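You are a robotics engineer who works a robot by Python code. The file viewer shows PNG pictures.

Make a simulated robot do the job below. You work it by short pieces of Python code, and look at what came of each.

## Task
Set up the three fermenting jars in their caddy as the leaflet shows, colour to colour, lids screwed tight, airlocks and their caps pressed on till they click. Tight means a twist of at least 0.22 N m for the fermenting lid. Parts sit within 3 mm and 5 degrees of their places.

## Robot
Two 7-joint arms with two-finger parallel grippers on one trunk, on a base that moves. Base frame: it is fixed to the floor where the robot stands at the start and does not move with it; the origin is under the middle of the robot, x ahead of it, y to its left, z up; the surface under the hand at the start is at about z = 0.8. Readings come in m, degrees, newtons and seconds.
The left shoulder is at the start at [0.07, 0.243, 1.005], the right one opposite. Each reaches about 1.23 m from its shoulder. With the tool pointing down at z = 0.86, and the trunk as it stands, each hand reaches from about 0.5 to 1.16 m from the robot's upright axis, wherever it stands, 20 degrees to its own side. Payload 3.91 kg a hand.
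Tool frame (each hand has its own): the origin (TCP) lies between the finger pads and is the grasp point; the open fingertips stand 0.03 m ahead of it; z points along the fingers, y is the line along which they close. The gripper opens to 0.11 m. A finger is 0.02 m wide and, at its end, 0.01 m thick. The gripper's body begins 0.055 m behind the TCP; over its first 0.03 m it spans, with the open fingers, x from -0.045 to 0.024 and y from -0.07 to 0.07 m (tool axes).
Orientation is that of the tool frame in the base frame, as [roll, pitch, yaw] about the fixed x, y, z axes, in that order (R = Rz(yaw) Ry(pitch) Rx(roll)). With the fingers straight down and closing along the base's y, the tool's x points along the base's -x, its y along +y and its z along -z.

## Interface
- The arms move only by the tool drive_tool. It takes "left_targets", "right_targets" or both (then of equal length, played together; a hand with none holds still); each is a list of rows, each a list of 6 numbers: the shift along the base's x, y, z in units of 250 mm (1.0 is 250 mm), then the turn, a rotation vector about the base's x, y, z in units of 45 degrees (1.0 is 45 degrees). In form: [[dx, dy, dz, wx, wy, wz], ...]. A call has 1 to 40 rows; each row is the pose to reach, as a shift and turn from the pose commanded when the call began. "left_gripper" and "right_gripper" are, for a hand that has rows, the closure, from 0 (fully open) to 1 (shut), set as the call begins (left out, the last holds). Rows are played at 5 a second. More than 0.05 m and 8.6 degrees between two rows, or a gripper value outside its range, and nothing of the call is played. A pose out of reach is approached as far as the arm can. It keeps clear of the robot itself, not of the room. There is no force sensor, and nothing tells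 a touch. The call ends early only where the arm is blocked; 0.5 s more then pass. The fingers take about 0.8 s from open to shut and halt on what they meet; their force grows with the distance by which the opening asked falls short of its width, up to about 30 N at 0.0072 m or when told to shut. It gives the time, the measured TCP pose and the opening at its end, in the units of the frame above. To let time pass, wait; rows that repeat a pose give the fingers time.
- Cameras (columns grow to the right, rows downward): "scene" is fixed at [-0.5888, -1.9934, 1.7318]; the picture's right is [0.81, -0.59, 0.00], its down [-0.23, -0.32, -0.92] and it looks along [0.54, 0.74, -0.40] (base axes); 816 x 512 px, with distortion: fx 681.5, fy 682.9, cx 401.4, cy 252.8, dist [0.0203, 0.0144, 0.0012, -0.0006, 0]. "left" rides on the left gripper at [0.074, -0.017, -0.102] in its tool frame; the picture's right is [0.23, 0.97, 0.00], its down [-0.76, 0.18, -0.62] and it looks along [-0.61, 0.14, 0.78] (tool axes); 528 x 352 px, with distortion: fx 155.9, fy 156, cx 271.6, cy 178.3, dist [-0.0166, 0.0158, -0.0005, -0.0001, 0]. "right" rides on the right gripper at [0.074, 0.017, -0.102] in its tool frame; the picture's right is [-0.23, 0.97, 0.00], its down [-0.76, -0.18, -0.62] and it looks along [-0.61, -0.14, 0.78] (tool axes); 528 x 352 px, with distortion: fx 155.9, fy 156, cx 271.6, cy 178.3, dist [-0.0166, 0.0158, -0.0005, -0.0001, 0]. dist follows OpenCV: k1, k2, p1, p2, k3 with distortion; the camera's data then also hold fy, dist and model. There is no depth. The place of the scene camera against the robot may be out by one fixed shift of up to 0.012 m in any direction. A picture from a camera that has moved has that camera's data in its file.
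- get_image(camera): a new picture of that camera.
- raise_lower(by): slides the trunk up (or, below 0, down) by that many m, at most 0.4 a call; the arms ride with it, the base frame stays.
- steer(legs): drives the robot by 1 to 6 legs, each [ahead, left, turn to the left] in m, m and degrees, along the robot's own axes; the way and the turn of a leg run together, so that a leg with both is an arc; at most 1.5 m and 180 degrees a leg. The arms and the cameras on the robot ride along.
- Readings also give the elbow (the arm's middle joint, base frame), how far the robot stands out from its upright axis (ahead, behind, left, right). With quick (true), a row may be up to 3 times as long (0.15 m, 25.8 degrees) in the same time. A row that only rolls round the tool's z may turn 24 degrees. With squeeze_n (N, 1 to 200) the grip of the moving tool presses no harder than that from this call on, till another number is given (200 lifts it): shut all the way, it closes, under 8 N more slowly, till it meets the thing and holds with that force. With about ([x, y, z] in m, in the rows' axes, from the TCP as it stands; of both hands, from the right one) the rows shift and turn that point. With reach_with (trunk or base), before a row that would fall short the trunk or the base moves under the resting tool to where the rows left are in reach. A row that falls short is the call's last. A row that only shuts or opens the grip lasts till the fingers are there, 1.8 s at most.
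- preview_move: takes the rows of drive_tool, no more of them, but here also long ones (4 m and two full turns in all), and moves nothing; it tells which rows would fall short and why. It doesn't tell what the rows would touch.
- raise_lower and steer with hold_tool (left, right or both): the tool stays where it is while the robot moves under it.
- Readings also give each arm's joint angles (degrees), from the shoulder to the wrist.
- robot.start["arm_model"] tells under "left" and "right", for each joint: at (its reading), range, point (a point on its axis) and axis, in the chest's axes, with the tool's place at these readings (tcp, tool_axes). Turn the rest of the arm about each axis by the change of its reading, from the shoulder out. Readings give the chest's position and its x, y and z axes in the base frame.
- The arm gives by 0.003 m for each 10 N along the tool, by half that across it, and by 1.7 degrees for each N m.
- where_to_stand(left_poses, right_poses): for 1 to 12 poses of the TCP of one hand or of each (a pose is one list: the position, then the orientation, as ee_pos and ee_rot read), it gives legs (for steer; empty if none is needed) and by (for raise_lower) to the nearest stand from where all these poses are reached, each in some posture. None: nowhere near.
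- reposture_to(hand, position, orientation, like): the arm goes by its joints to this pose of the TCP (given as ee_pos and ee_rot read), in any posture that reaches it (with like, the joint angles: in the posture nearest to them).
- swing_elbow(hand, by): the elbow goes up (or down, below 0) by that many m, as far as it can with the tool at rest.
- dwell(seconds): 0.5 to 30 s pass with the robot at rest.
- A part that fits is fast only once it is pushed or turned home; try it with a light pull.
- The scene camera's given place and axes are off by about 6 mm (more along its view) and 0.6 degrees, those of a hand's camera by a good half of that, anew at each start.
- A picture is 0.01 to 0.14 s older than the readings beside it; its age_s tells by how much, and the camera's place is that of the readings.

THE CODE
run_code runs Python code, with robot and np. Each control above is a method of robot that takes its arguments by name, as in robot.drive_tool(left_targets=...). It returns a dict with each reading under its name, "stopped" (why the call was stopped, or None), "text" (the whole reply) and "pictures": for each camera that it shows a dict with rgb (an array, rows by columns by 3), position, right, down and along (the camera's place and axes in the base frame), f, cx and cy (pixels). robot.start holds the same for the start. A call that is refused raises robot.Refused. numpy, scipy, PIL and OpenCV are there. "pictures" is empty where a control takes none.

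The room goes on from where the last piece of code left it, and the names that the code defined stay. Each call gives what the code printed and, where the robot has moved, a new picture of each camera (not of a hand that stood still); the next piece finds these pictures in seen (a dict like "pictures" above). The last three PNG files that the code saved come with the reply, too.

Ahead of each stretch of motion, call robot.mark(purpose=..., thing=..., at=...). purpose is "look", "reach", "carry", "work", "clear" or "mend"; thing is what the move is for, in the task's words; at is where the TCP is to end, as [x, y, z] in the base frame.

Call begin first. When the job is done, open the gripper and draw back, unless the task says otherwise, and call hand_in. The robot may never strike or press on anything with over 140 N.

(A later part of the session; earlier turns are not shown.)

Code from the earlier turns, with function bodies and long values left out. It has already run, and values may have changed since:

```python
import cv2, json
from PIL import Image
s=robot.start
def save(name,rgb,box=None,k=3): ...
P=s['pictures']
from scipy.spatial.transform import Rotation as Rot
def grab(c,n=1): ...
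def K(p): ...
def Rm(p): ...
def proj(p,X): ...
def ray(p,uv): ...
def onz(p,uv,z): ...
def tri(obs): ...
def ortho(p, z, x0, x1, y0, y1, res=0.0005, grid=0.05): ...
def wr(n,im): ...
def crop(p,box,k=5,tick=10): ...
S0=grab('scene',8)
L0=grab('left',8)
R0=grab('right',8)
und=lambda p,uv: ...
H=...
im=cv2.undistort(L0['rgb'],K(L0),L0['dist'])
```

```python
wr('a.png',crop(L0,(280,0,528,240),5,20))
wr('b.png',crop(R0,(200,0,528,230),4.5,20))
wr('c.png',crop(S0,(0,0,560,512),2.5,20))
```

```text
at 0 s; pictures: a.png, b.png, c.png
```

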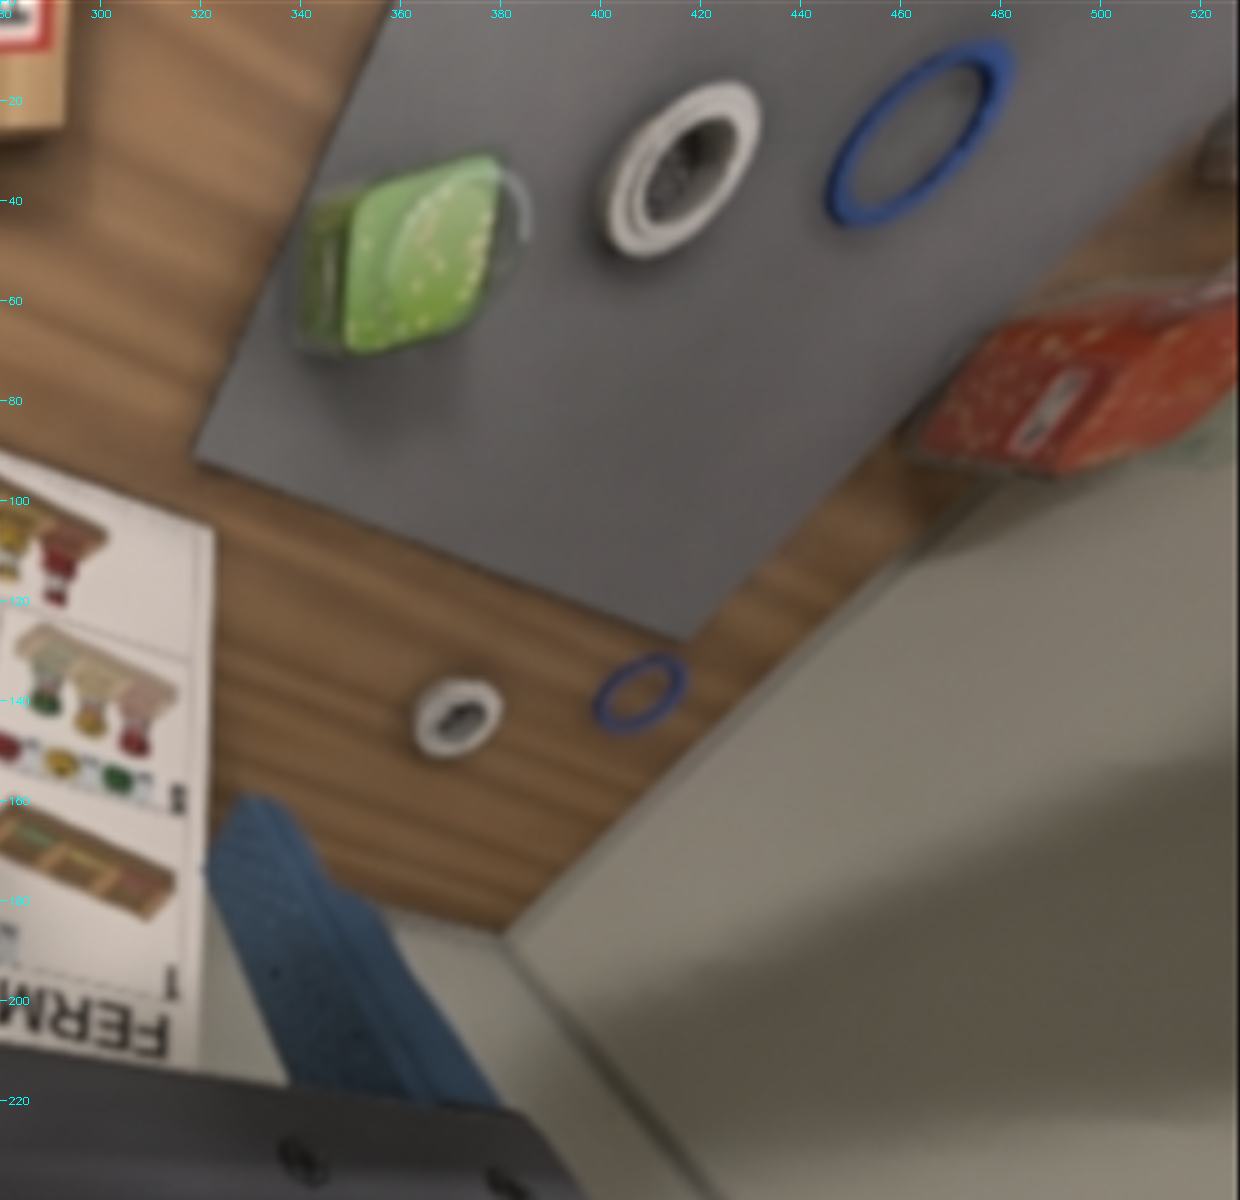

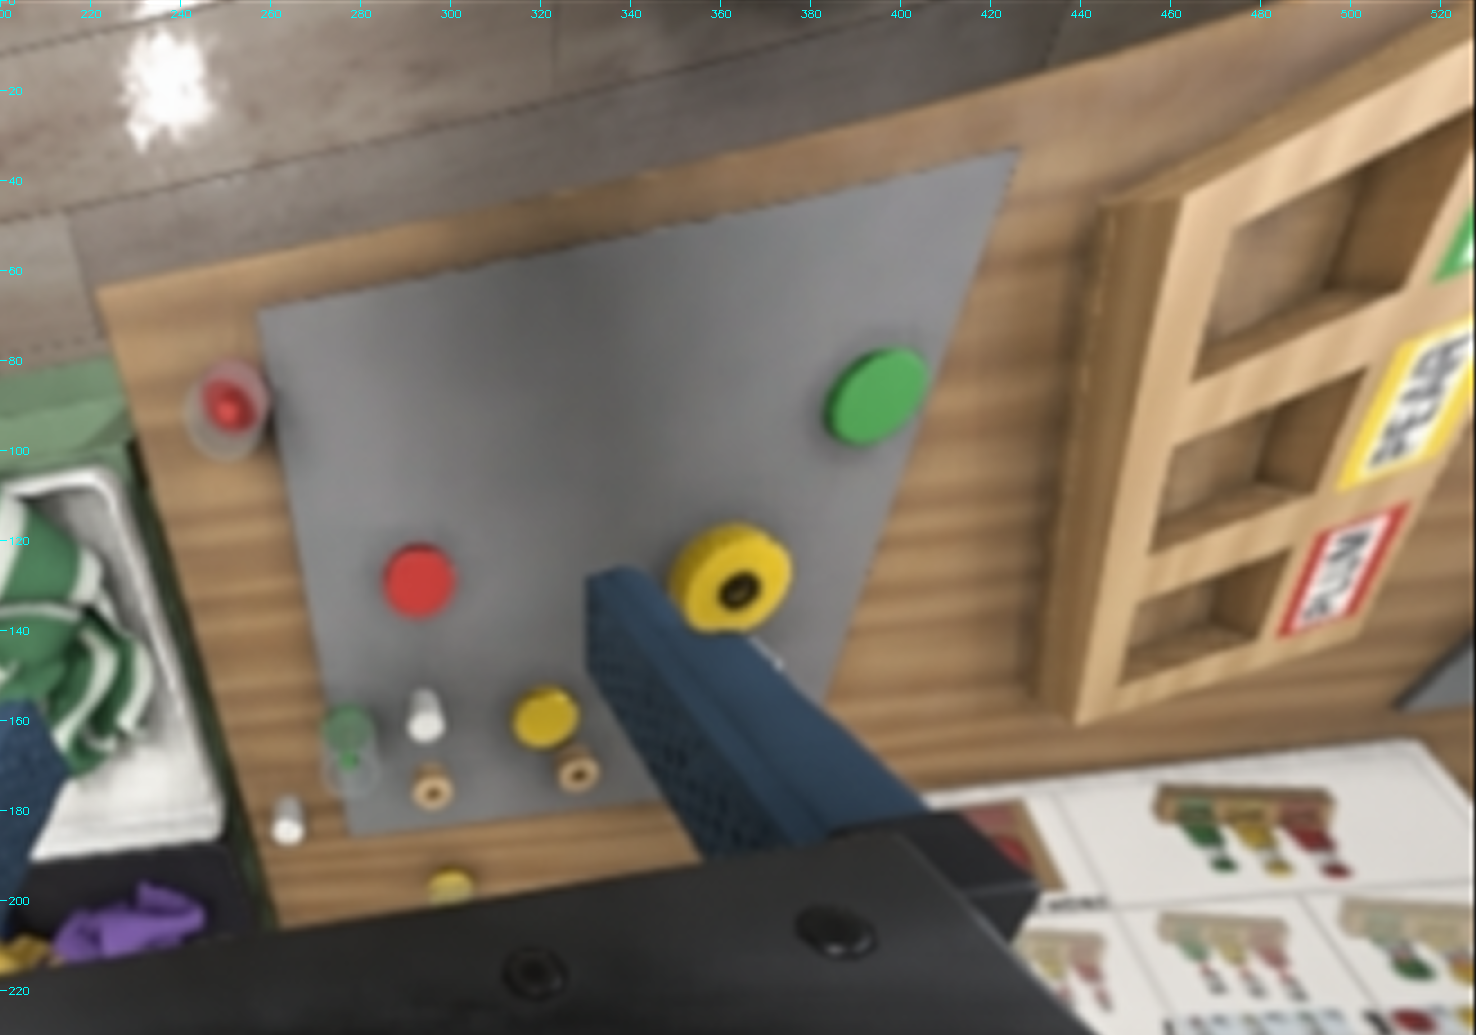

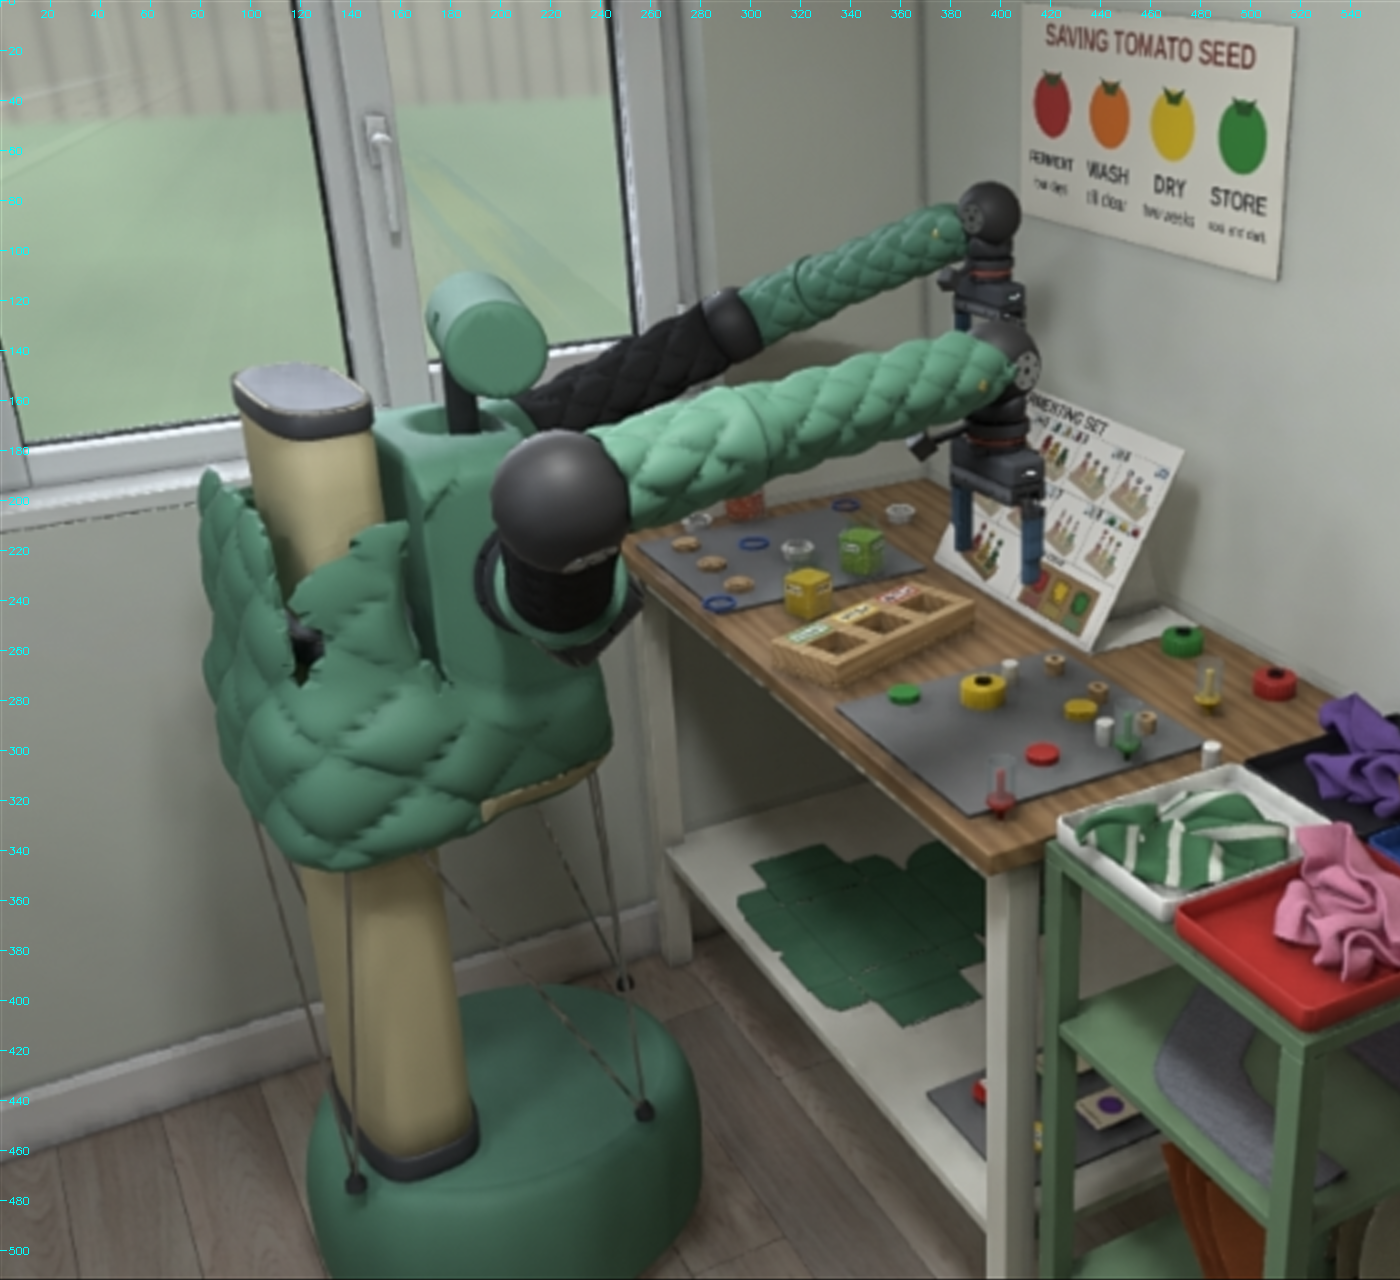

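```python
np.set_printoptions(precision=4,suppress=True,linewidth=160)
print('floor skirting',onz(S0,[[0,463],[130,422],[263,380]],0.0))
print('table FL',tri([(S0,(370,191.5)),(L0,(380.5,186.5))]))
print('matL far right',tri([(S0,(370,227.3)),(L0,(318.6,91.2)),(R0,(510,157.3))]))
print('matR near left',tri([(S0,(334.3,283.3)),(R0,(426.7,32.5))]))
print('matR near right',tri([(S0,(387.2,326.3)),(R0,(257.3,69))]))
print('matR far right',tri([(S0,(483,296.5)),(R0,(278,185.5))]))
print('table NR',tri([(S0,(395,342)),(R0,(221.5,64))]))
print('caddy far right top',tri([(S0,(389.5,240.2)),(R0,(439.3,160.8)),(L0,(230,29.5))]))
print('caddy near right top',tri([(S0,(334.5,265.6)),(R0,(463.5,43))]))
print('leaflet BL',tri([(S0,(373.3,223.5)),(R0,(515,164.5)),(L0,(322.8,105.8))]))
print('corner rays', onz(L0,[380.5,186.5],0.8), [ (ray(L0,uv)) for uv in [(382,190),(400,212),(423,239)]])
print([ray(S0,uv) for uv in [(369,20),(370,100),(371,185)]])
for c in ('left','right'): print(c, robot.start['arm_model'][c]['range'])
```

```text
floor skirting [[-0.5901  0.5361  0.    ]
 [-0.1358  0.4975  0.    ]
 [ 0.4277  0.4523  0.    ]]
table FL (array([1.0182, 0.4437, 0.7687]), [array([1.2, 0.1]), array([ 1.4, -0.5])])
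matL far right (array([0.7437, 0.0356, 0.7917]), [array([ 0.6, -0.8]), array([ 2. , -1.4]), array([-3.5,  0.1])])
matR near left (array([ 0.374 , -0.3049,  0.7937]), [array([-1.5, -0.6]), array([-3.4,  3.2])])
matR near right (array([ 0.3471, -0.6407,  0.8001]), [array([-0.2,  0. ]), array([-0.1,  0.3])])
matR far right (array([ 0.6843, -0.6638,  0.802 ]), [array([ 0.6, -0.6]), array([ 0. , -0.7])])
table NR (array([ 0.3208, -0.7148,  0.7952]), [array([-0.2,  0. ]), array([-0. ,  0.3])])
caddy far right top (array([ 0.6771, -0.1917,  0.8306]), [array([ 1.2, -0.9]), array([-2.6,  0.5]), array([ 3. , -3.5])])
caddy near right top (array([ 0.4026, -0.2635,  0.8316]), [array([-1.1, -0.5]), array([-3.4,  2.5])])
leaflet BL (array([0.775 , 0.0612, 0.7933]), [array([ 0.4, -1. ]), array([-4.2, -0. ]), array([ 1.8, -1.1])])
corner rays [1.0016 0.405  0.8   ] [array([ 0.4093,  0.6905, -0.5963]), array([ 0.4446,  0.7499, -0.4899]), array([ 0.4723,  0.7996, -0.371 ])]
[array([ 0.55  ,  0.8313, -0.0801]), array([ 0.5414,  0.8197, -0.187 ]), array([ 0.5243,  0.7953, -0.3042])]
left [[-66.0, 170.0], [-23.0, 147.0], [-147.0, 147.0], [2.0, 144.0], [-164.0, 164.0], [-115.0, 115.0], [-172.0, 172.0]]
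right [[-66.0, 170.0], [-23.0, 147.0], [-147.0, 147.0], [2.0, 144.0], [-164.0, 164.0], [-115.0, 115.0], [-172.0, 172.0]]
at 0 s; pictures: none, as the robot has not moved
```

```python
import time
from scipy.optimize import least_squares
AM=robot.start['arm_model']
def fk(h,q):
    m=AM[h];R=np.eye(3);t=np.zeros(3);pts=[]
    for i in range(7):
        a=np.array(m['axis'][i]);a=a/np.linalg.norm(a);p=np.array(m['point'][i])
        pts.append(R@p+t)
        Ri=Rot.from_rotvec(a*np.radians(q[i]-m['at'][i])).as_matrix()
        t=R@(p-Ri@p)+t;R=R@Ri
    return R@np.array(m['tcp'])+t, R@np.array(m['tool_axes']).T, np.array(pts)
def Rdown(a,tilt=0):
    # a: heading (deg) in which the hand camera looks; a=0 is the start orientation
    return Rot.from_euler('z',a,degrees=True).as_matrix()@Rot.from_euler('y',-tilt,degrees=True).as_matrix()@np.diag([-1.,1,-1])
def eul(R): return Rot.from_matrix(R).as_euler('xyz',degrees=True)
def ik(h,pos,R,chest,q0,elb=None,w=0.02,hd=0):
    Rc=Rot.from_euler('z',hd,degrees=True).as_matrix()
    rg=np.array(AM[h]['range']);pos=Rc.T@(np.array(pos)-chest);R=Rc.T@R
    def f(q):
        p,Rr,pts=fk(h,q)
        e=[(p-pos)*100,Rot.from_matrix(Rr@R.T).as_rotvec()*20]
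        e.append((q-q0)*w/57 if elb is None else [(pts[3][2]+chest[2]-elb)*1.0])
        return np.concatenate(e)
    r=least_squares(f,np.clip(q0,rg[:,0]+.1,rg[:,1]-.1),bounds=(rg[:,0],rg[:,1]))
    p,Rr,pts=fk(h,r.x); return r.x,Rc@pts[3]+chest,np.linalg.norm(p-pos)
for h in('left','right'):
    p,R,pts=fk(h,AM[h]['at']);print(np.linalg.norm(pts[3]-pts[1]),np.linalg.norm(pts[5]-pts[3]))
qL=np.array(AM['left']['at']);qR=np.array(AM['right']['at'])
for ch in ([0.0066,0,1.004],[-0.12,-0.2,1.004],[-0.12,-0.2,1.25]):
  ch=np.array(ch);print('chest',ch)
  for nm,pos,a in (('red',[.63,.39,.87],90),('red0',[.63,.39,.87],0),('ring',[.41,.07,.83],0),('pocket',[.43,-.19,.92],15)):
    for e in (0.95,1.1,1.25,1.4,1.5):
        q,el,err=ik('left',pos,Rdown(a),ch,qL,e)
        print(nm,np.round(q),np.round(el,2),round(err,4))
def rows_to(h,r,pos,R):
    R0_=Rot.from_euler('xyz',r[h+'_ee_rot'],degrees=True).as_matrix()
    return list((np.array(pos)-r[h+'_ee_pos'])/.25)+list(np.degrees(Rot.from_matrix(R@R0_.T).as_rotvec())/45)
print(robot.preview_move(left_targets=[rows_to('left',robot.start,[.5,0,.95],Rdown(0))])['text'])
print(robot.where_to_stand(left_poses=[[.63,.39,.87]+list(eul(Rdown(90))),[.41,.07,.83]+list(eul(Rdown(0))),[.43,-.19,.92]+list(eul(Rdown(15)))],right_poses=[[.43,-.19,.92]+list(eul(Rdown(15))),[.85,-.6,.83]+list(eul(Rdown(0))),[.455,-.34,.83]+list(eul(Rdown(0)))])['text'])
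```

```text
0.542053733498811 0.5006031062628358
0.5420843661276351 0.5005741004087207
chest [0.0066 0.     1.004 ]
red [ 72.  69. -62. 121. -90. 103. -40.] [0.29 0.74 0.95] 0.0
red [ 120.   69. -119.  121.  -81.   85.  -41.] [0.27 0.74 1.1 ] 0.0
red [ 142.   60. -147.  121.  -74.   71.  -44.] [0.27 0.71 1.21] 0.0
red [ 142.   60. -147.  121.  -74.   71.  -44.] [0.27 0.71 1.21] 0.0
red [ 142.   60. -147.  121.  -74.   71.  -44.] [0.27 0.71 1.21] 0.0
red0 [  72.   69.  -62.  121.  -90.  103. -130.] [0.29 0.74 0.95] 0.0
red0 [ 120.   69. -119.  121.  -81.   85. -131.] [0.27 0.74 1.1 ] 0.0
red0 [ 142.   60. -147.  121.  -74.   71. -134.] [0.27 0.71 1.21] 0.0
red0 [ 142.   60. -147.  121.  -74.   71. -134.] [0.27 0.71 1.21] 0.0
red0 [ 142.   60. -147.  121.  -74.   71. -134.] [0.27 0.71 1.21] 0.0
ring [ 82.  38. -80. 144. -88.  98. -74.] [0.51 0.55 0.95] 0.0055
ring [ 103.   38. -101.  144.  -84.   81.  -76.] [0.51 0.55 1.1 ] 0.0055
ring [ 123.   32. -120.  144.  -79.   62.  -79.] [0.48 0.5  1.25] 0.0055
ring [ 143.   17. -139.  144.  -67.   38.  -88.] [0.41 0.38 1.41] 0.0055
ring [ 152.    5. -147.  144.  -50.   25. -103.] [0.35 0.28 1.47] 0.0055
pocket [ 83.   4. -72. 121. -87. 108. -48.] [0.61 0.25 0.95] 0.0
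pocket [100.   7. -85. 121. -78.  90. -51.] [0.6  0.28 1.1 ] 0.0
pocket [117.   7. -99. 121. -68.  72. -56.] [0.55 0.27 1.25] 0.0
pocket [ 138.    0. -115.  121.  -50.   52.  -70.] [0.44 0.22 1.4 ] 0.0
pocket [ 165.  -17. -132.  121.    0.   36. -115.] [0.22 0.06 1.49] 0.0
chest [-0.12  -0.2    1.004]
red [ 72.  69. -60.  93. -96. 103. -68.] [0.16 0.54 0.95] 0.0
red [ 120.   68. -123.   93.  -80.   85.  -69.] [0.15 0.54 1.1 ] 0.0
red [ 135.   61. -147.   93.  -70.   75.  -71.] [0.16 0.51 1.18] 0.0
red [ 135.   61. -147.   93.  -70.   75.  -71.] [0.16 0.51 1.18] 0.0
red [ 135.   61. -147.   93.  -70.   75.  -71.] [0.16 0.51 1.18] 0.0
red0 [  72.   69.  -60.   93.  -96.  103. -158.] [0.16 0.54 0.95] 0.0
red0 [ 120.   68. -123.   93.  -80.   85. -159.] [0.15 0.54 1.1 ] 0.0
red0 [ 135.   61. -147.   93.  -70.   75. -161.] [0.16 0.51 1.18] 0.0
red0 [ 135.   61. -147.   93.  -70.   75. -161.] [0.16 0.51 1.18] 0.0
red0 [ 135.   61. -147.   93.  -70.   75. -161.] [0.16 0.51 1.18] 0.0
ring [  76.   65.  -72.  135.  -91.   98. -111.] [0.2  0.52 0.95] 0.0
ring [ 114.   63. -115.  135.  -85.   80. -111.] [0.2  0.52 1.1 ] 0.0
ring [ 139.   52. -146.  135.  -78.   62. -114.] [0.19 0.46 1.25] 0.0
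ring [ 140.   51. -147.  135.  -77.   61. -114.] [0.19 0.46 1.26] 0.0
ring [ 140.   51. -147.  135.  -77.   61. -114.] [0.19 0.46 1.26] 0.0
pocket [ 82.  30. -69. 124. -86. 108. -71.] [0.43 0.28 0.95] 0.0
pocket [101.  33. -90. 124. -78.  90. -73.] [0.41 0.31 1.1 ] 0.0
pocket [ 122.   30. -111.  124.  -69.   72.  -79.] [0.36 0.29 1.25] 0.0
pocket [ 142.   18. -133.  124.  -52.   52.  -92.] [0.28 0.19 1.4 ] 0.0
pocket [ 154.    4. -147.  124.  -27.   39. -114.] [0.2  0.06 1.48] 0.0
chest [-0.12 -0.2   1.25]
red [  28.   50.  -16.   90. -127.  105.  -79.] [0.15 0.45 0.95] 0.0
red [  49.   65.  -56.   90. -106.   87.  -70.] [0.15 0.52 1.1 ] 0.0
red [  94.   67. -117.   90.  -88.   67.  -68.] [0.19 0.53 1.25] 0.0
red [ 113.   59. -147.   90.  -75.   55.  -70.] [0.23 0.5  1.34] 0.0
red [ 113.   59. -147.   90.  -75.   55.  -70.] [0.23 0.5  1.34] 0.0
red0 [  28.   50.  -16.   90. -127.  105. -169.] [0.15 0.45 0.95] 0.0
red0 [  49.   65.  -56.   90. -106.   87. -160.] [0.15 0.52 1.1 ] 0.0
red0 [  94.   67. -117.   90.  -88.   67. -158.] [0.19 0.53 1.25] 0.0
red0 [ 113.   59. -147.   90.  -75.   55. -160.] [0.23 0.5  1.34] 0.0
red0 [ 113.   59. -147.   90.  -75.   55. -160.] [0.23 0.5  1.34] 0.0
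ring [  24.   54.  -44.  128. -124.  100. -123.] [0.11 0.47 0.95] 0.0
ring [  57.   63.  -83.  128. -115.   83. -113.] [0.18 0.51 1.1 ] 0.0
ring [  94.   58. -126.  128. -110.   64. -105.] [0.26 0.49 1.25] 0.0
ring [ 110.   47. -147.  128. -107.   49. -100.] [0.31 0.43 1.35] 0.0
ring [ 110.   47. -147.  128. -107.   49. -100.] [0.31 0.43 1.35] 0.0
pocket [  50.   29.  -65.  123. -118.  111.  -83.] [0.33 0.27 0.95] 0.0
pocket [  71.   33.  -87.  123. -107.   92.  -75.] [0.39 0.31 1.1 ] 0.0
pocket [  91.   30. -109.  123.  -99.   74.  -71.] [0.43 0.29 1.25] 0.0
pocket [ 109.   21. -129.  123.  -91.   55.  -69.] [0.44 0.22 1.4 ] 0.0
pocket [ 121.   11. -141.  123.  -82.   38.  -70.] [0.42 0.12 1.5 ] 0.0
every row is in reach
legs: []
by: -0.1
at 0 s; pictures: scene
```

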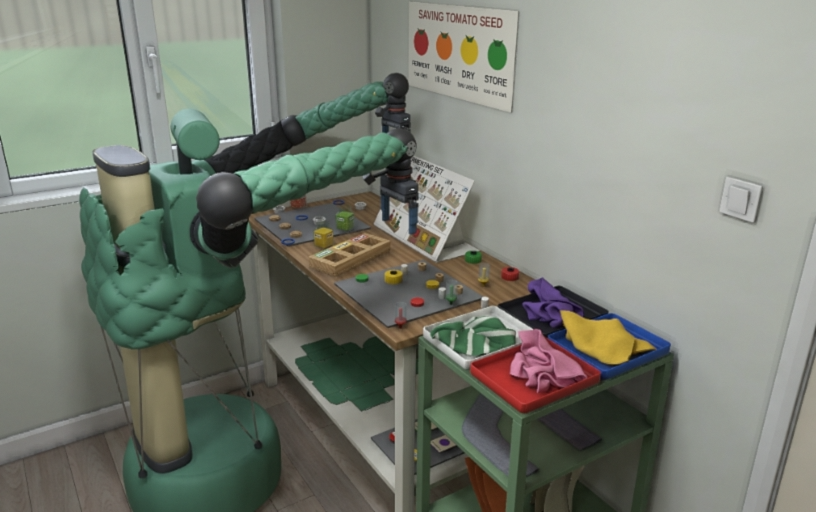

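```python
VIEWS=[]
def addview(c,p,r,tag):
    p=dict(p);p['cam']=c;p['tag']=tag
    if c!='scene':
        p['tcp']=np.array(r[c+'_ee_pos']);p['Rt']=Rot.from_euler('xyz',r[c+'_ee_rot'],degrees=True).as_matrix();p['gap']=r[c+'_finger_gap']
    p['id']=len(VIEWS);VIEWS.append(p);return p
addview('scene',S0,robot.start,'start');addview('left',L0,robot.start,'start');addview('right',R0,robot.start,'start')
print(robot.get_image(camera='left').keys())
robot.mark(purpose='reach',thing='fermenting jars',at=[0.775,-0.09,1.157])
r=robot.steer(legs=[[-0.10,-0.42,0]],hold_tool='both');print(r['text'])
if not r['stopped']:
    r=robot.raise_lower(by=0.15,hold_tool='both');print(r['text'])
```

```text
dict_keys(['stopped', 'text', 'taken', 'pictures'])
t: 9.2
left_ee_pos: [0.7754, -0.0886, 1.1578]
left_ee_rot: [-180.0, 0.0, -179.9]
left_finger_gap: 0.1099
left_joint angles: [105.9, 40.6, -76.3, 74.6, -84.3, 115.9, -143.3]
left_elbow: [0.3834, 0.1509, 1.1332]
right_ee_pos: [0.4041, -0.6169, 1.114]
right_ee_rot: [180.0, -0.1, -179.9]
right_finger_gap: 0.1101
right_joint angles: [-5.3, 146.6, 29.8, 128.0, 145.8, -68.6, 45.6]
right_elbow: [0.0494, -0.9419, 1.4578]
trunk travel left (down, up): [-0.449, 0.491]
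robot x, y, heading: [-0.0977, -0.4195, 0.2]
stands out: [0.942, 0.27, 0.659, 0.618]
chest position: [-0.0917, -0.4192, 1.0039]
chest axes: [[1.0, 0.0021, -0.008], [-0.0021, 1.0, -0.0008], [0.008, 0.0008, 1.0]]
t: 12.1
left_ee_pos: [0.774, -0.0882, 1.1564]
left_ee_rot: [-180.0, 0.0, -179.9]
left_finger_gap: 0.1099
left_joint angles: [97.5, 45.7, -79.6, 84.0, -86.7, 105.9, -140.8]
left_elbow: [0.3685, 0.1851, 1.2133]
right_ee_pos: [0.4039, -0.6167, 1.1142]
right_ee_rot: [180.0, -0.1, -179.9]
right_finger_gap: 0.1101
right_joint angles: [-16.8, 146.5, 27.4, 136.9, 131.3, -53.4, 55.9]
right_elbow: [0.1342, -0.9478, 1.5829]
trunk travel left (down, up): [-0.599, 0.341]
robot x, y, heading: [-0.0977, -0.4194, 0.2]
stands out: [0.938, 0.27, 0.695, 0.62]
chest position: [-0.0888, -0.419, 1.1537]
chest axes: [[1.0, 0.0021, -0.0085], [-0.0021, 1.0, -0.0009], [0.0085, 0.0009, 1.0]]
at 12 s; pictures: scene, right, left
```

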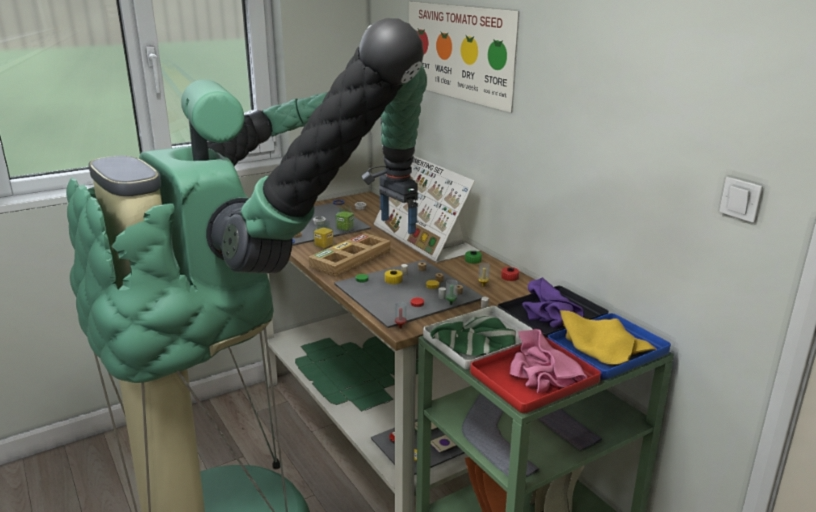

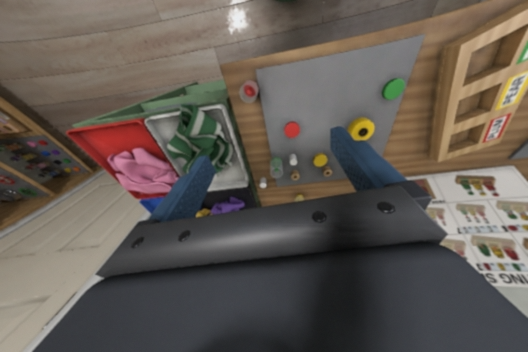

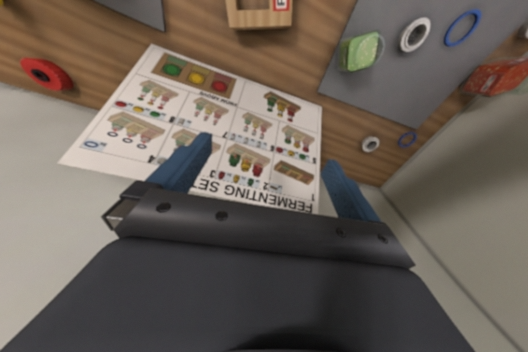

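```python
from scipy.spatial.transform import Slerp
ST=dict(r)
def pose(h,r=None):
    r=r or ST; return np.array(r[h+'_ee_pos']),Rot.from_euler('xyz',r[h+'_ee_rot'],degrees=True).as_matrix()
CMD={h:pose(h) for h in('left','right')}
def dense(p0,R0_,wps,blend):
    Ps=[np.array(p0,float)]+[np.array(w[0],float) for w in wps];Rs=[R0_]
    for w in wps: Rs.append(w[1] if w[1] is not None else Rs[-1])
    seg=[max(np.linalg.norm(Ps[i+1]-Ps[i]),Rot.from_matrix(Rs[i+1]@Rs[i].T).magnitude()*0.33,1e-6) for i in range(len(wps))]
    s=np.r_[0,np.cumsum(seg)];sl=Slerp(s,Rot.from_matrix(Rs));Ps=np.array(Ps)
    lin=lambda u:np.array([np.interp(u,s,Ps[:,k]) for k in range(3)])
    def at(u):
        u=min(max(u,0),s[-1])
        for i in range(1,len(s)-1):
            b=min(blend,seg[i-1]/2,seg[i]/2)
            if abs(u-s[i])<b:
                t=(u-s[i]+b)/(2*b);return (1-t)**2*lin(s[i]-b)+2*t*(1-t)*Ps[i]+t*t*lin(s[i]+b),sl(u).as_matrix()
        return lin(u),sl(u).as_matrix()
    return s[-1],at
def prof(L,v,vend=None,n=None):
    # eased progress 0..1
    if n is None: n=max(1,int(np.ceil(L/v+(2.0 if L>2*v else 0.99 if L>v else 0))))
    w=np.minimum(1,np.minimum((np.arange(n)+.8)/2.0,(n-np.arange(n)-.3)/2.2))
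    return np.cumsum(w)/w.sum()
def mkrows(h,wps,v=0.04,blend=0.04,n=None,base=None):
    p0,R0_=base or CMD[h];L,at=dense(p0,R0_,wps,blend);rows=[]
    for u in prof(L,v,n=n):
        p,R=at(u*L);rows.append([float(x) for x in np.r_[(p-p0)/.25,np.degrees(Rot.from_matrix(R@R0_.T).as_rotvec())/45]])
    return rows
def apply_row(b,row): return b[0]+np.array(row[:3])*.25,Rot.from_rotvec(np.radians(np.array(row[3:])*45)).as_matrix()@b[1]
def head(R): return np.degrees(np.arctan2(-R[1,0],-R[0,0]))
def rep(h):
    p,R=pose(h);c=CMD[h]
    print(h,'t',ST['t'],'p',p,'hd %.2f'%head(R),'zax',R[:2,2],'gap',ST[h+'_finger_gap'],'| meas-cmd mm',np.round((p-c[0])*1000,1),'deg',np.round(np.degrees(Rot.from_matrix(R@c[1].T).as_rotvec()),2),'| q',np.round(ST[h+'_joint angles']),'el',np.round(ST[h+'_elbow'],2),'STOP:%s'%ST['stopped'] if ST['stopped'] else '')
def drive(rows,grips={},quiet=False,**kw):
    global ST
    a=dict(kw)
    for h in rows: a[h+'_targets']=rows[h]
    for h,g in grips.items():
        if g is not None: a[h+'_gripper']=float(np.clip(g,0,1))
    r=robot.drive_tool(**a);ST=dict(r)
    for h in rows:
        CMD[h]=apply_row(CMD[h],rows[h][-1])
        if not quiet or r['stopped']: rep(h)
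    if r['stopped']: print(r['text']); raise RuntimeError('stopped: %s'%r['stopped'])
    return r
def G(gap): return None if gap is None else 1-gap/0.11
def go(h,wps,gap=None,v=0.04,blend=0.04,n=None,hold=0,**kw):
    rows=mkrows(h,wps,v,blend,n);rows+= [rows[-1]]*hold
    return drive({h:rows},{h:G(gap)},**kw)
def go2(wl,wr_,gl=None,gr=None,v=0.04,blend=0.04,**kw):
    n=max(len(mkrows('left',wl,v,blend)),len(mkrows('right',wr_,v,blend)))
    return drive({'left':mkrows('left',wl,v,blend,n),'right':mkrows('right',wr_,v,blend,n)},{'left':G(gl),'right':G(gr)},**kw)
def snap(c,tag,n=4):
    time.sleep(0.15);return addview(c,grab(c,n),ST,tag)
snap('left','start2');snap('right','start2');snap('scene','start2')
robot.mark(purpose='reach',thing='green fermenting jar',at=[0.56,0.02,1.08])
r=go('left',[([0.56,0.02,1.08],Rdown(15))])
print(r['pictures'].keys())
p=snap('left','overjars');print(p['id'],p['position'],p['age_s'])
wr('a.png',crop(p,(0,0,528,240),3,20))
```

```text
left t 15.1 p [0.5595 0.0192 1.0822] hd 15.20 zax [0.0017 0.0005] gap 0.1099 | meas-cmd mm [-0.5 -0.8  2.2] deg [ 0.03 -0.1   0.2 ] | q [  91.   72.  -77.  115.  -84.  102. -121.] el [0.17 0.33 1.17] 
dict_keys([])
6 [ 0.4925 -0.0162  1.1845] 0.042
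at 15 s; pictures: scene, left, a.png
```

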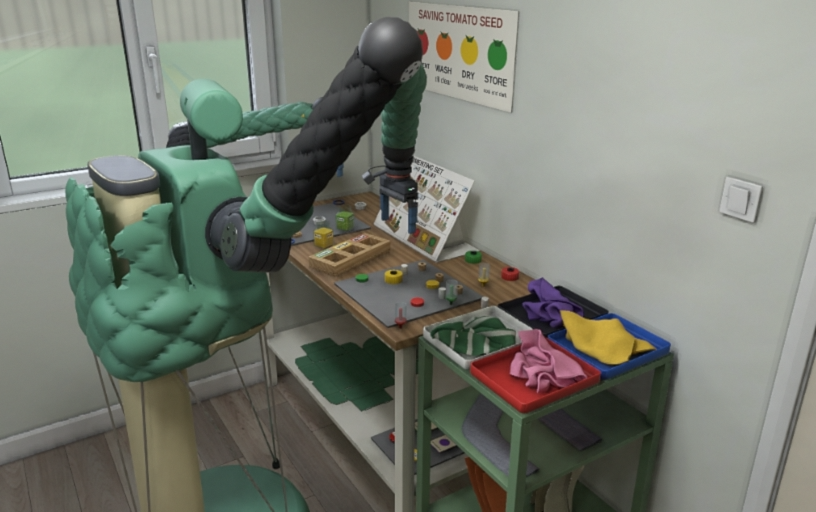

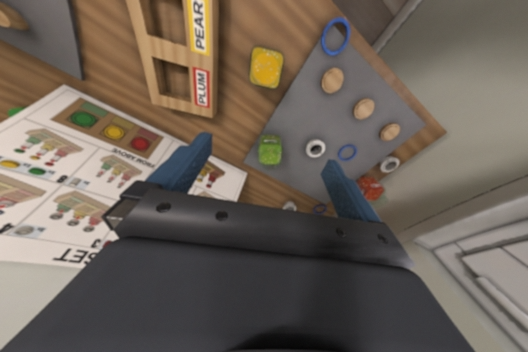

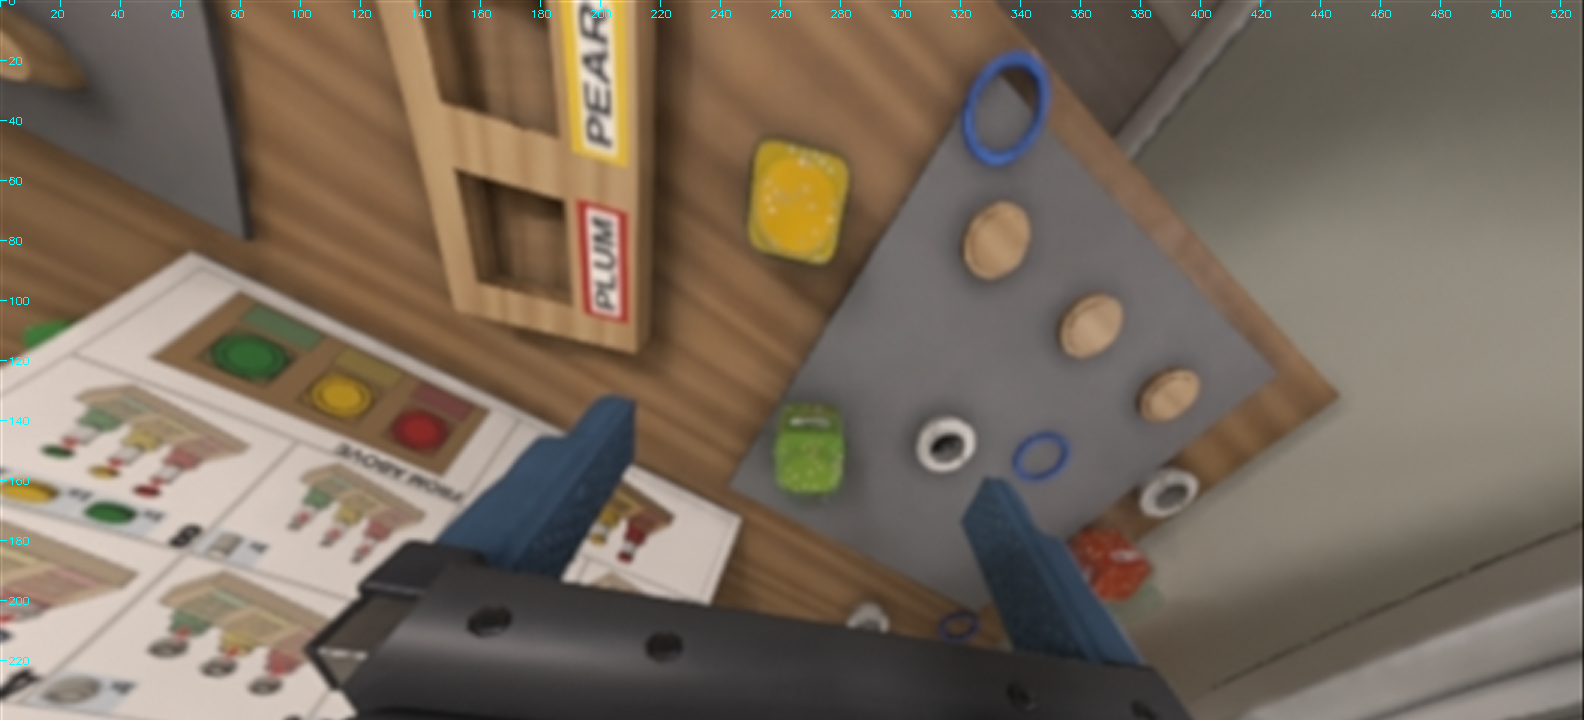

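```python
for v in VIEWS:
    if v['cam']!='scene':
        print(v['id'],v['cam'],v['Rt'].T@(v['position']-v['tcp']),(Rm(v)@v['Rt']).ravel())
wr('a.png',ortho(VIEWS[6],0.8,0.33,0.93,-0.4,0.5,0.0006,0.05))
wr('b.png',ortho(VIEWS[3],0.8,0.33,0.93,-0.4,0.5,0.0006,0.05))
wr('c.png',crop(VIEWS[6],(0,150,130,275),8,0)[::-1,::-1].copy())
```

```text
1 left [ 0.0733 -0.0175 -0.1016] [ 0.2269  0.9739 -0.0001 -0.7615  0.1773 -0.6234 -0.6071  0.1415  0.7819]
2 right [ 0.0745  0.0153 -0.102 ] [-0.2276  0.9738  0.0008 -0.7611 -0.1773 -0.6239 -0.6074 -0.1426  0.7815]
3 left [ 0.0731 -0.0155 -0.1026] [ 0.2286  0.9735 -0.0006 -0.7623  0.1786 -0.6221 -0.6055  0.1427  0.783 ]
4 right [ 0.0734  0.0177 -0.1038] [-0.2265  0.974   0.0001 -0.7624 -0.1772 -0.6224 -0.6062 -0.141   0.7827]
6 left [ 0.0738 -0.0166 -0.1024] [ 0.2268  0.9739 -0.0008 -0.7626  0.1771 -0.6221 -0.6058  0.1417  0.7829]
at 15 s; pictures: a.png, b.png, c.png
```

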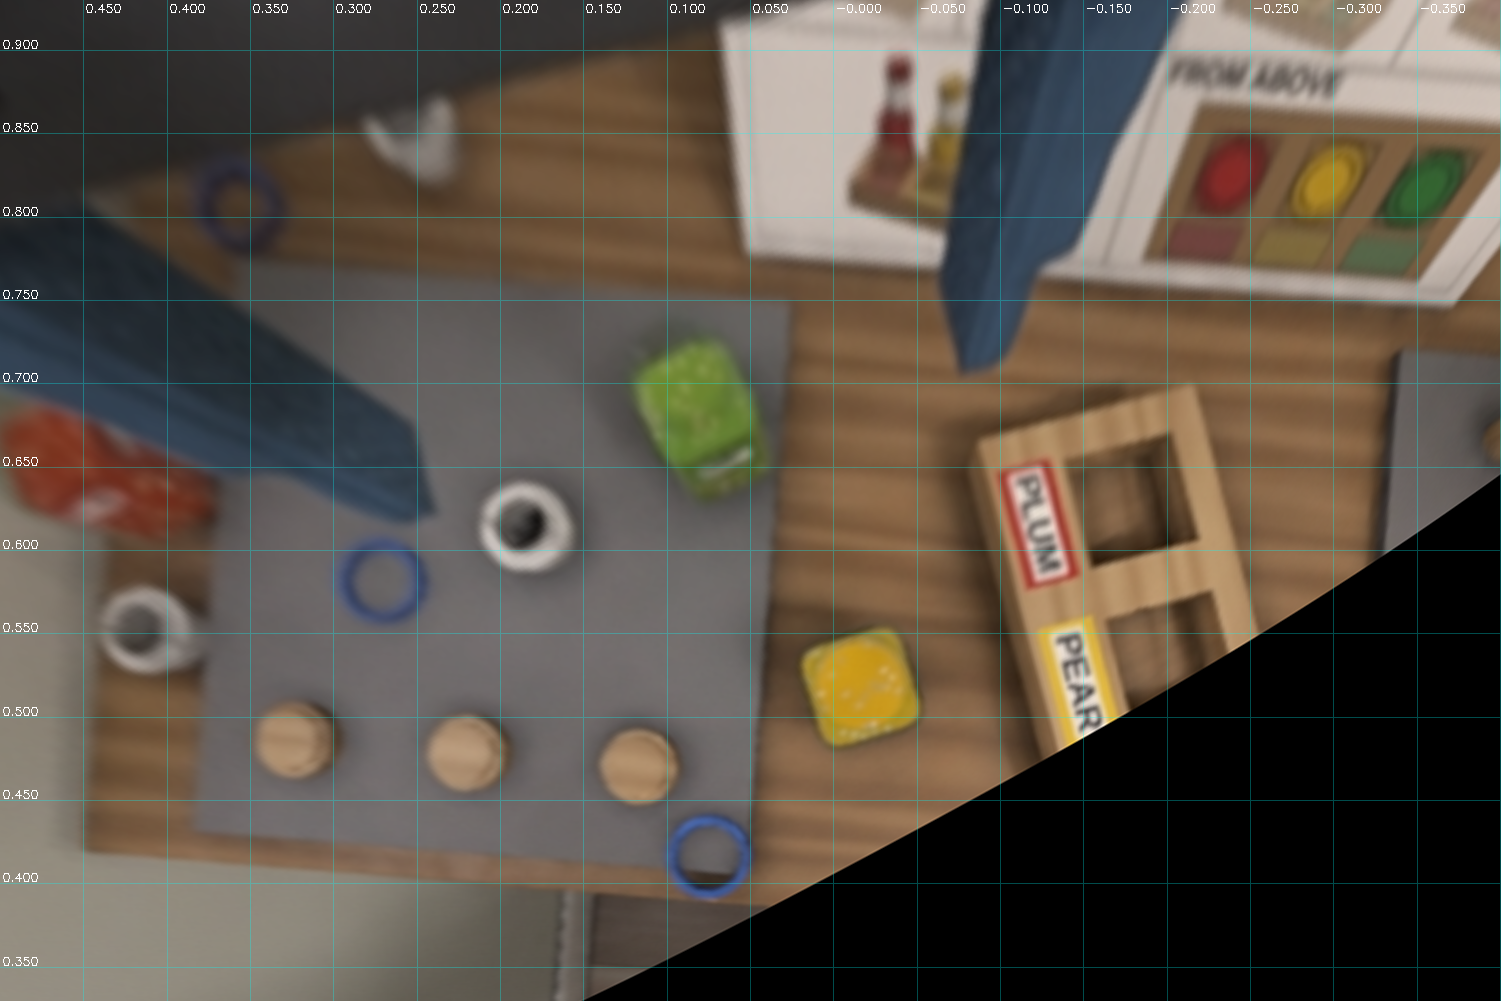

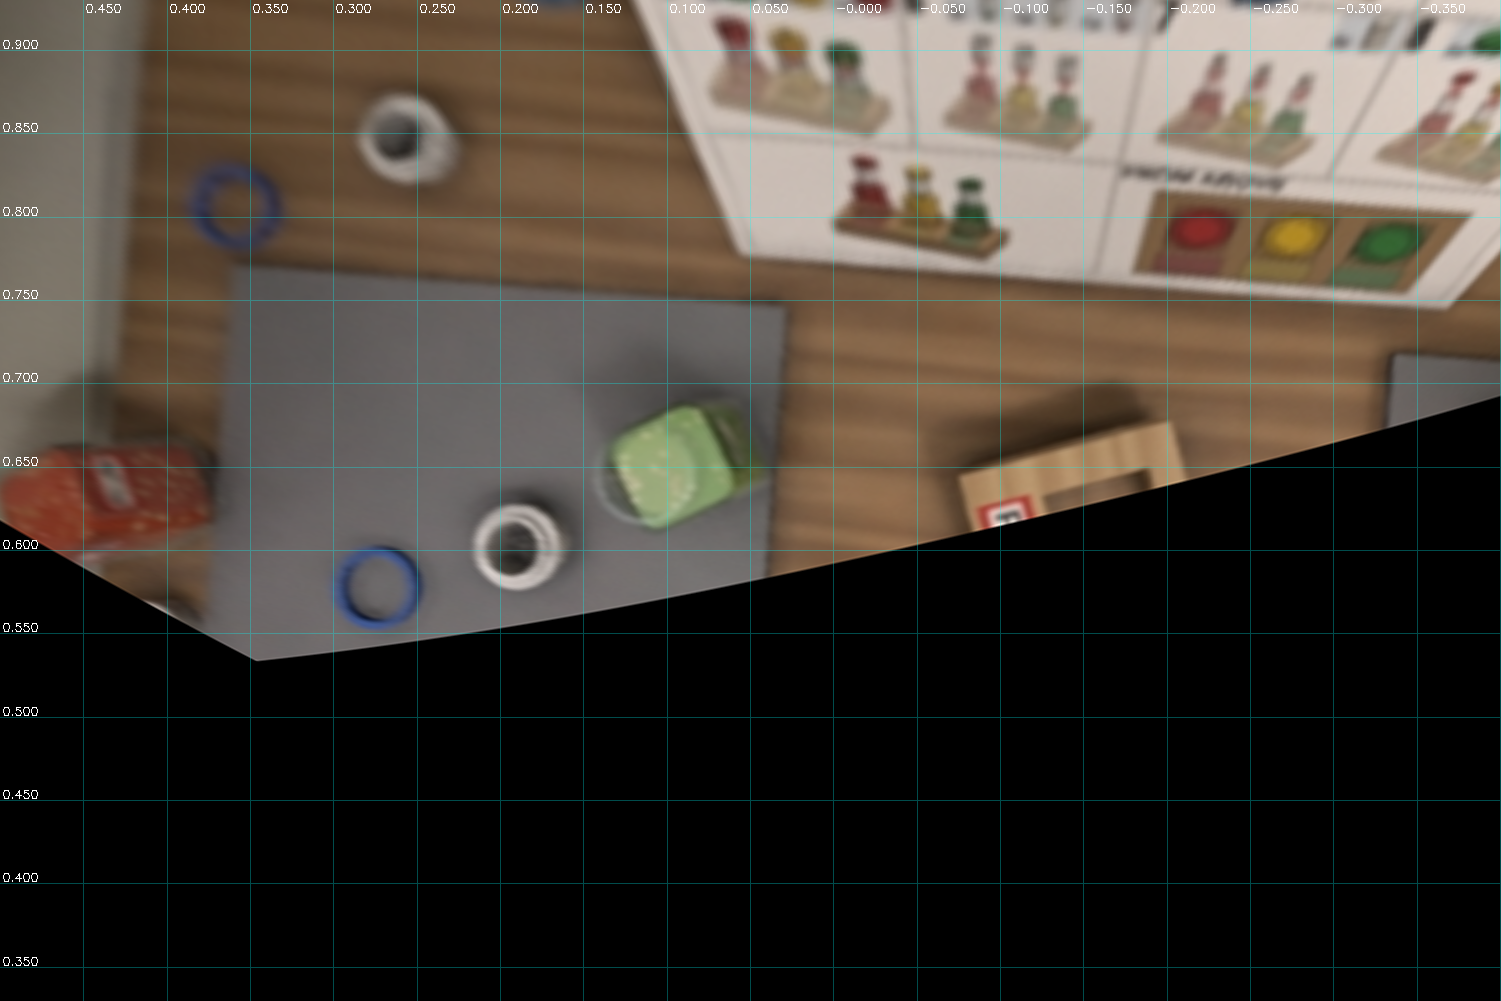

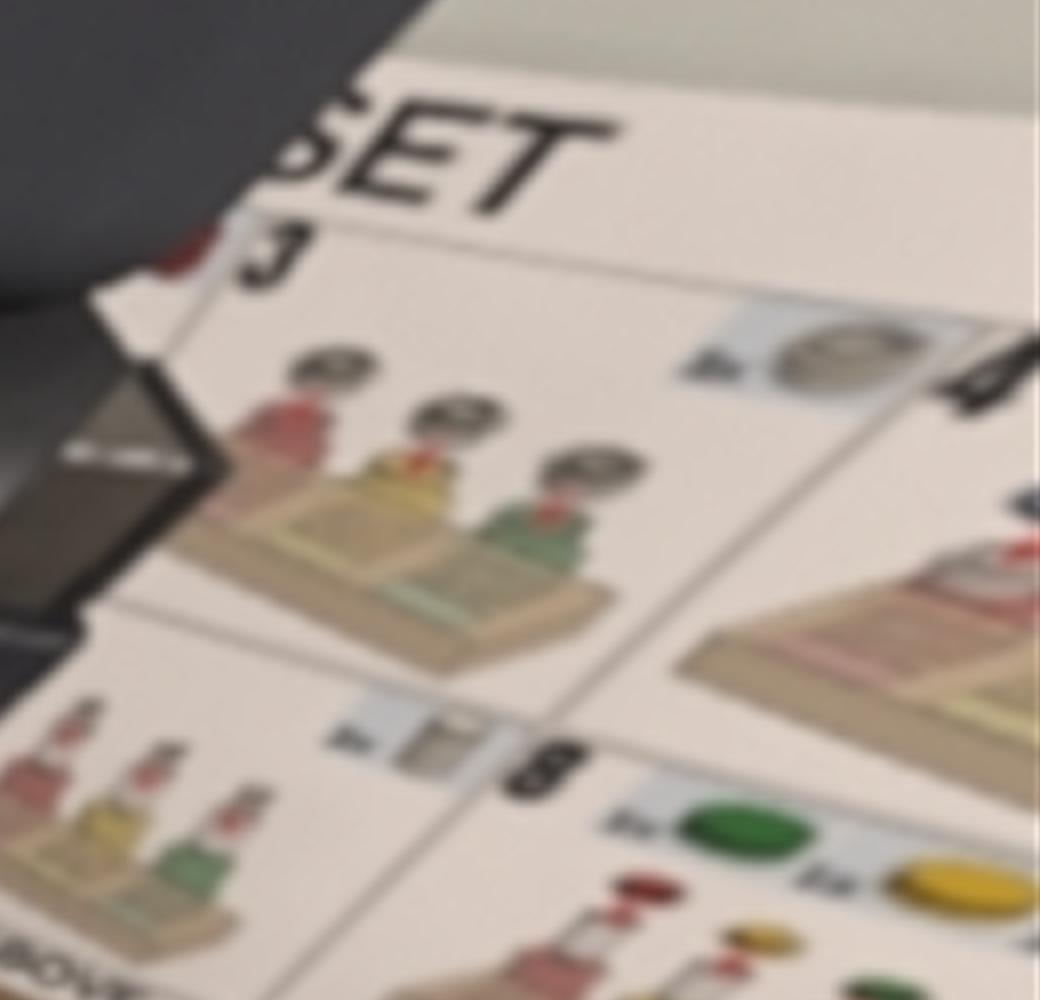

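```python
NOM={}
for c in('left','right'):
    vs=[v for v in VIEWS if v['cam']==c]
    NOM[c]=(np.array([0.074,-0.017 if c=='left' else 0.017,-0.102]),Rot.from_matrix([Rm(v)@v['Rt'] for v in vs]).mean().as_matrix())
def toolcam(p):
    q=dict(p);t,R=NOM[p['cam']];q['position']=t;q['right'],q['down'],q['along']=R;return q
def draw(p,box,curves,k=6,tick=10,col=(255,0,255)):
    im=crop(p,box,k,tick)
    for X in curves:
        uv=(proj(p,np.array(X))-box[:2])*k
        cv2.polylines(im,[np.clip(uv*16,-1e6,1e6).astype(np.int32)],False,col,1,cv2.LINE_AA,4)
    return im
def fing(g):
    cs=[]
    for s in(-1,1):
        y=s*g/2
        cs.append([[.01,y,-.04],[.01,y,.03],[-.01,y,.03],[-.01,y,-.04]]);cs.append([[.01,y,.03],[.01,y+s*.01,.03],[.01,y+s*.01,0]])
    return cs
def gam(p,g=0.6):
    q=dict(p);q['rgb']=(255*(p['rgb']/255.)**g).astype(np.uint8);return q
wr('a.png',draw(gam(toolcam(VIEWS[6])),(130,120,400,240),fing(.11),6))
wr('b.png',draw(gam(toolcam(VIEWS[4])),(140,115,420,235),fing(.11),6))
for i in range(3):
    p=grab('left');print(p['position'],p['along'])
```

```text
[ 0.4925 -0.0162  1.1845] [ 0.5488  0.2959 -0.7819]
[ 0.4925 -0.0162  1.1845] [ 0.5488  0.2959 -0.7819]
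[ 0.4925 -0.0162  1.1845] [ 0.5488  0.2959 -0.7819]
at 15 s; pictures: a.png, b.png
```

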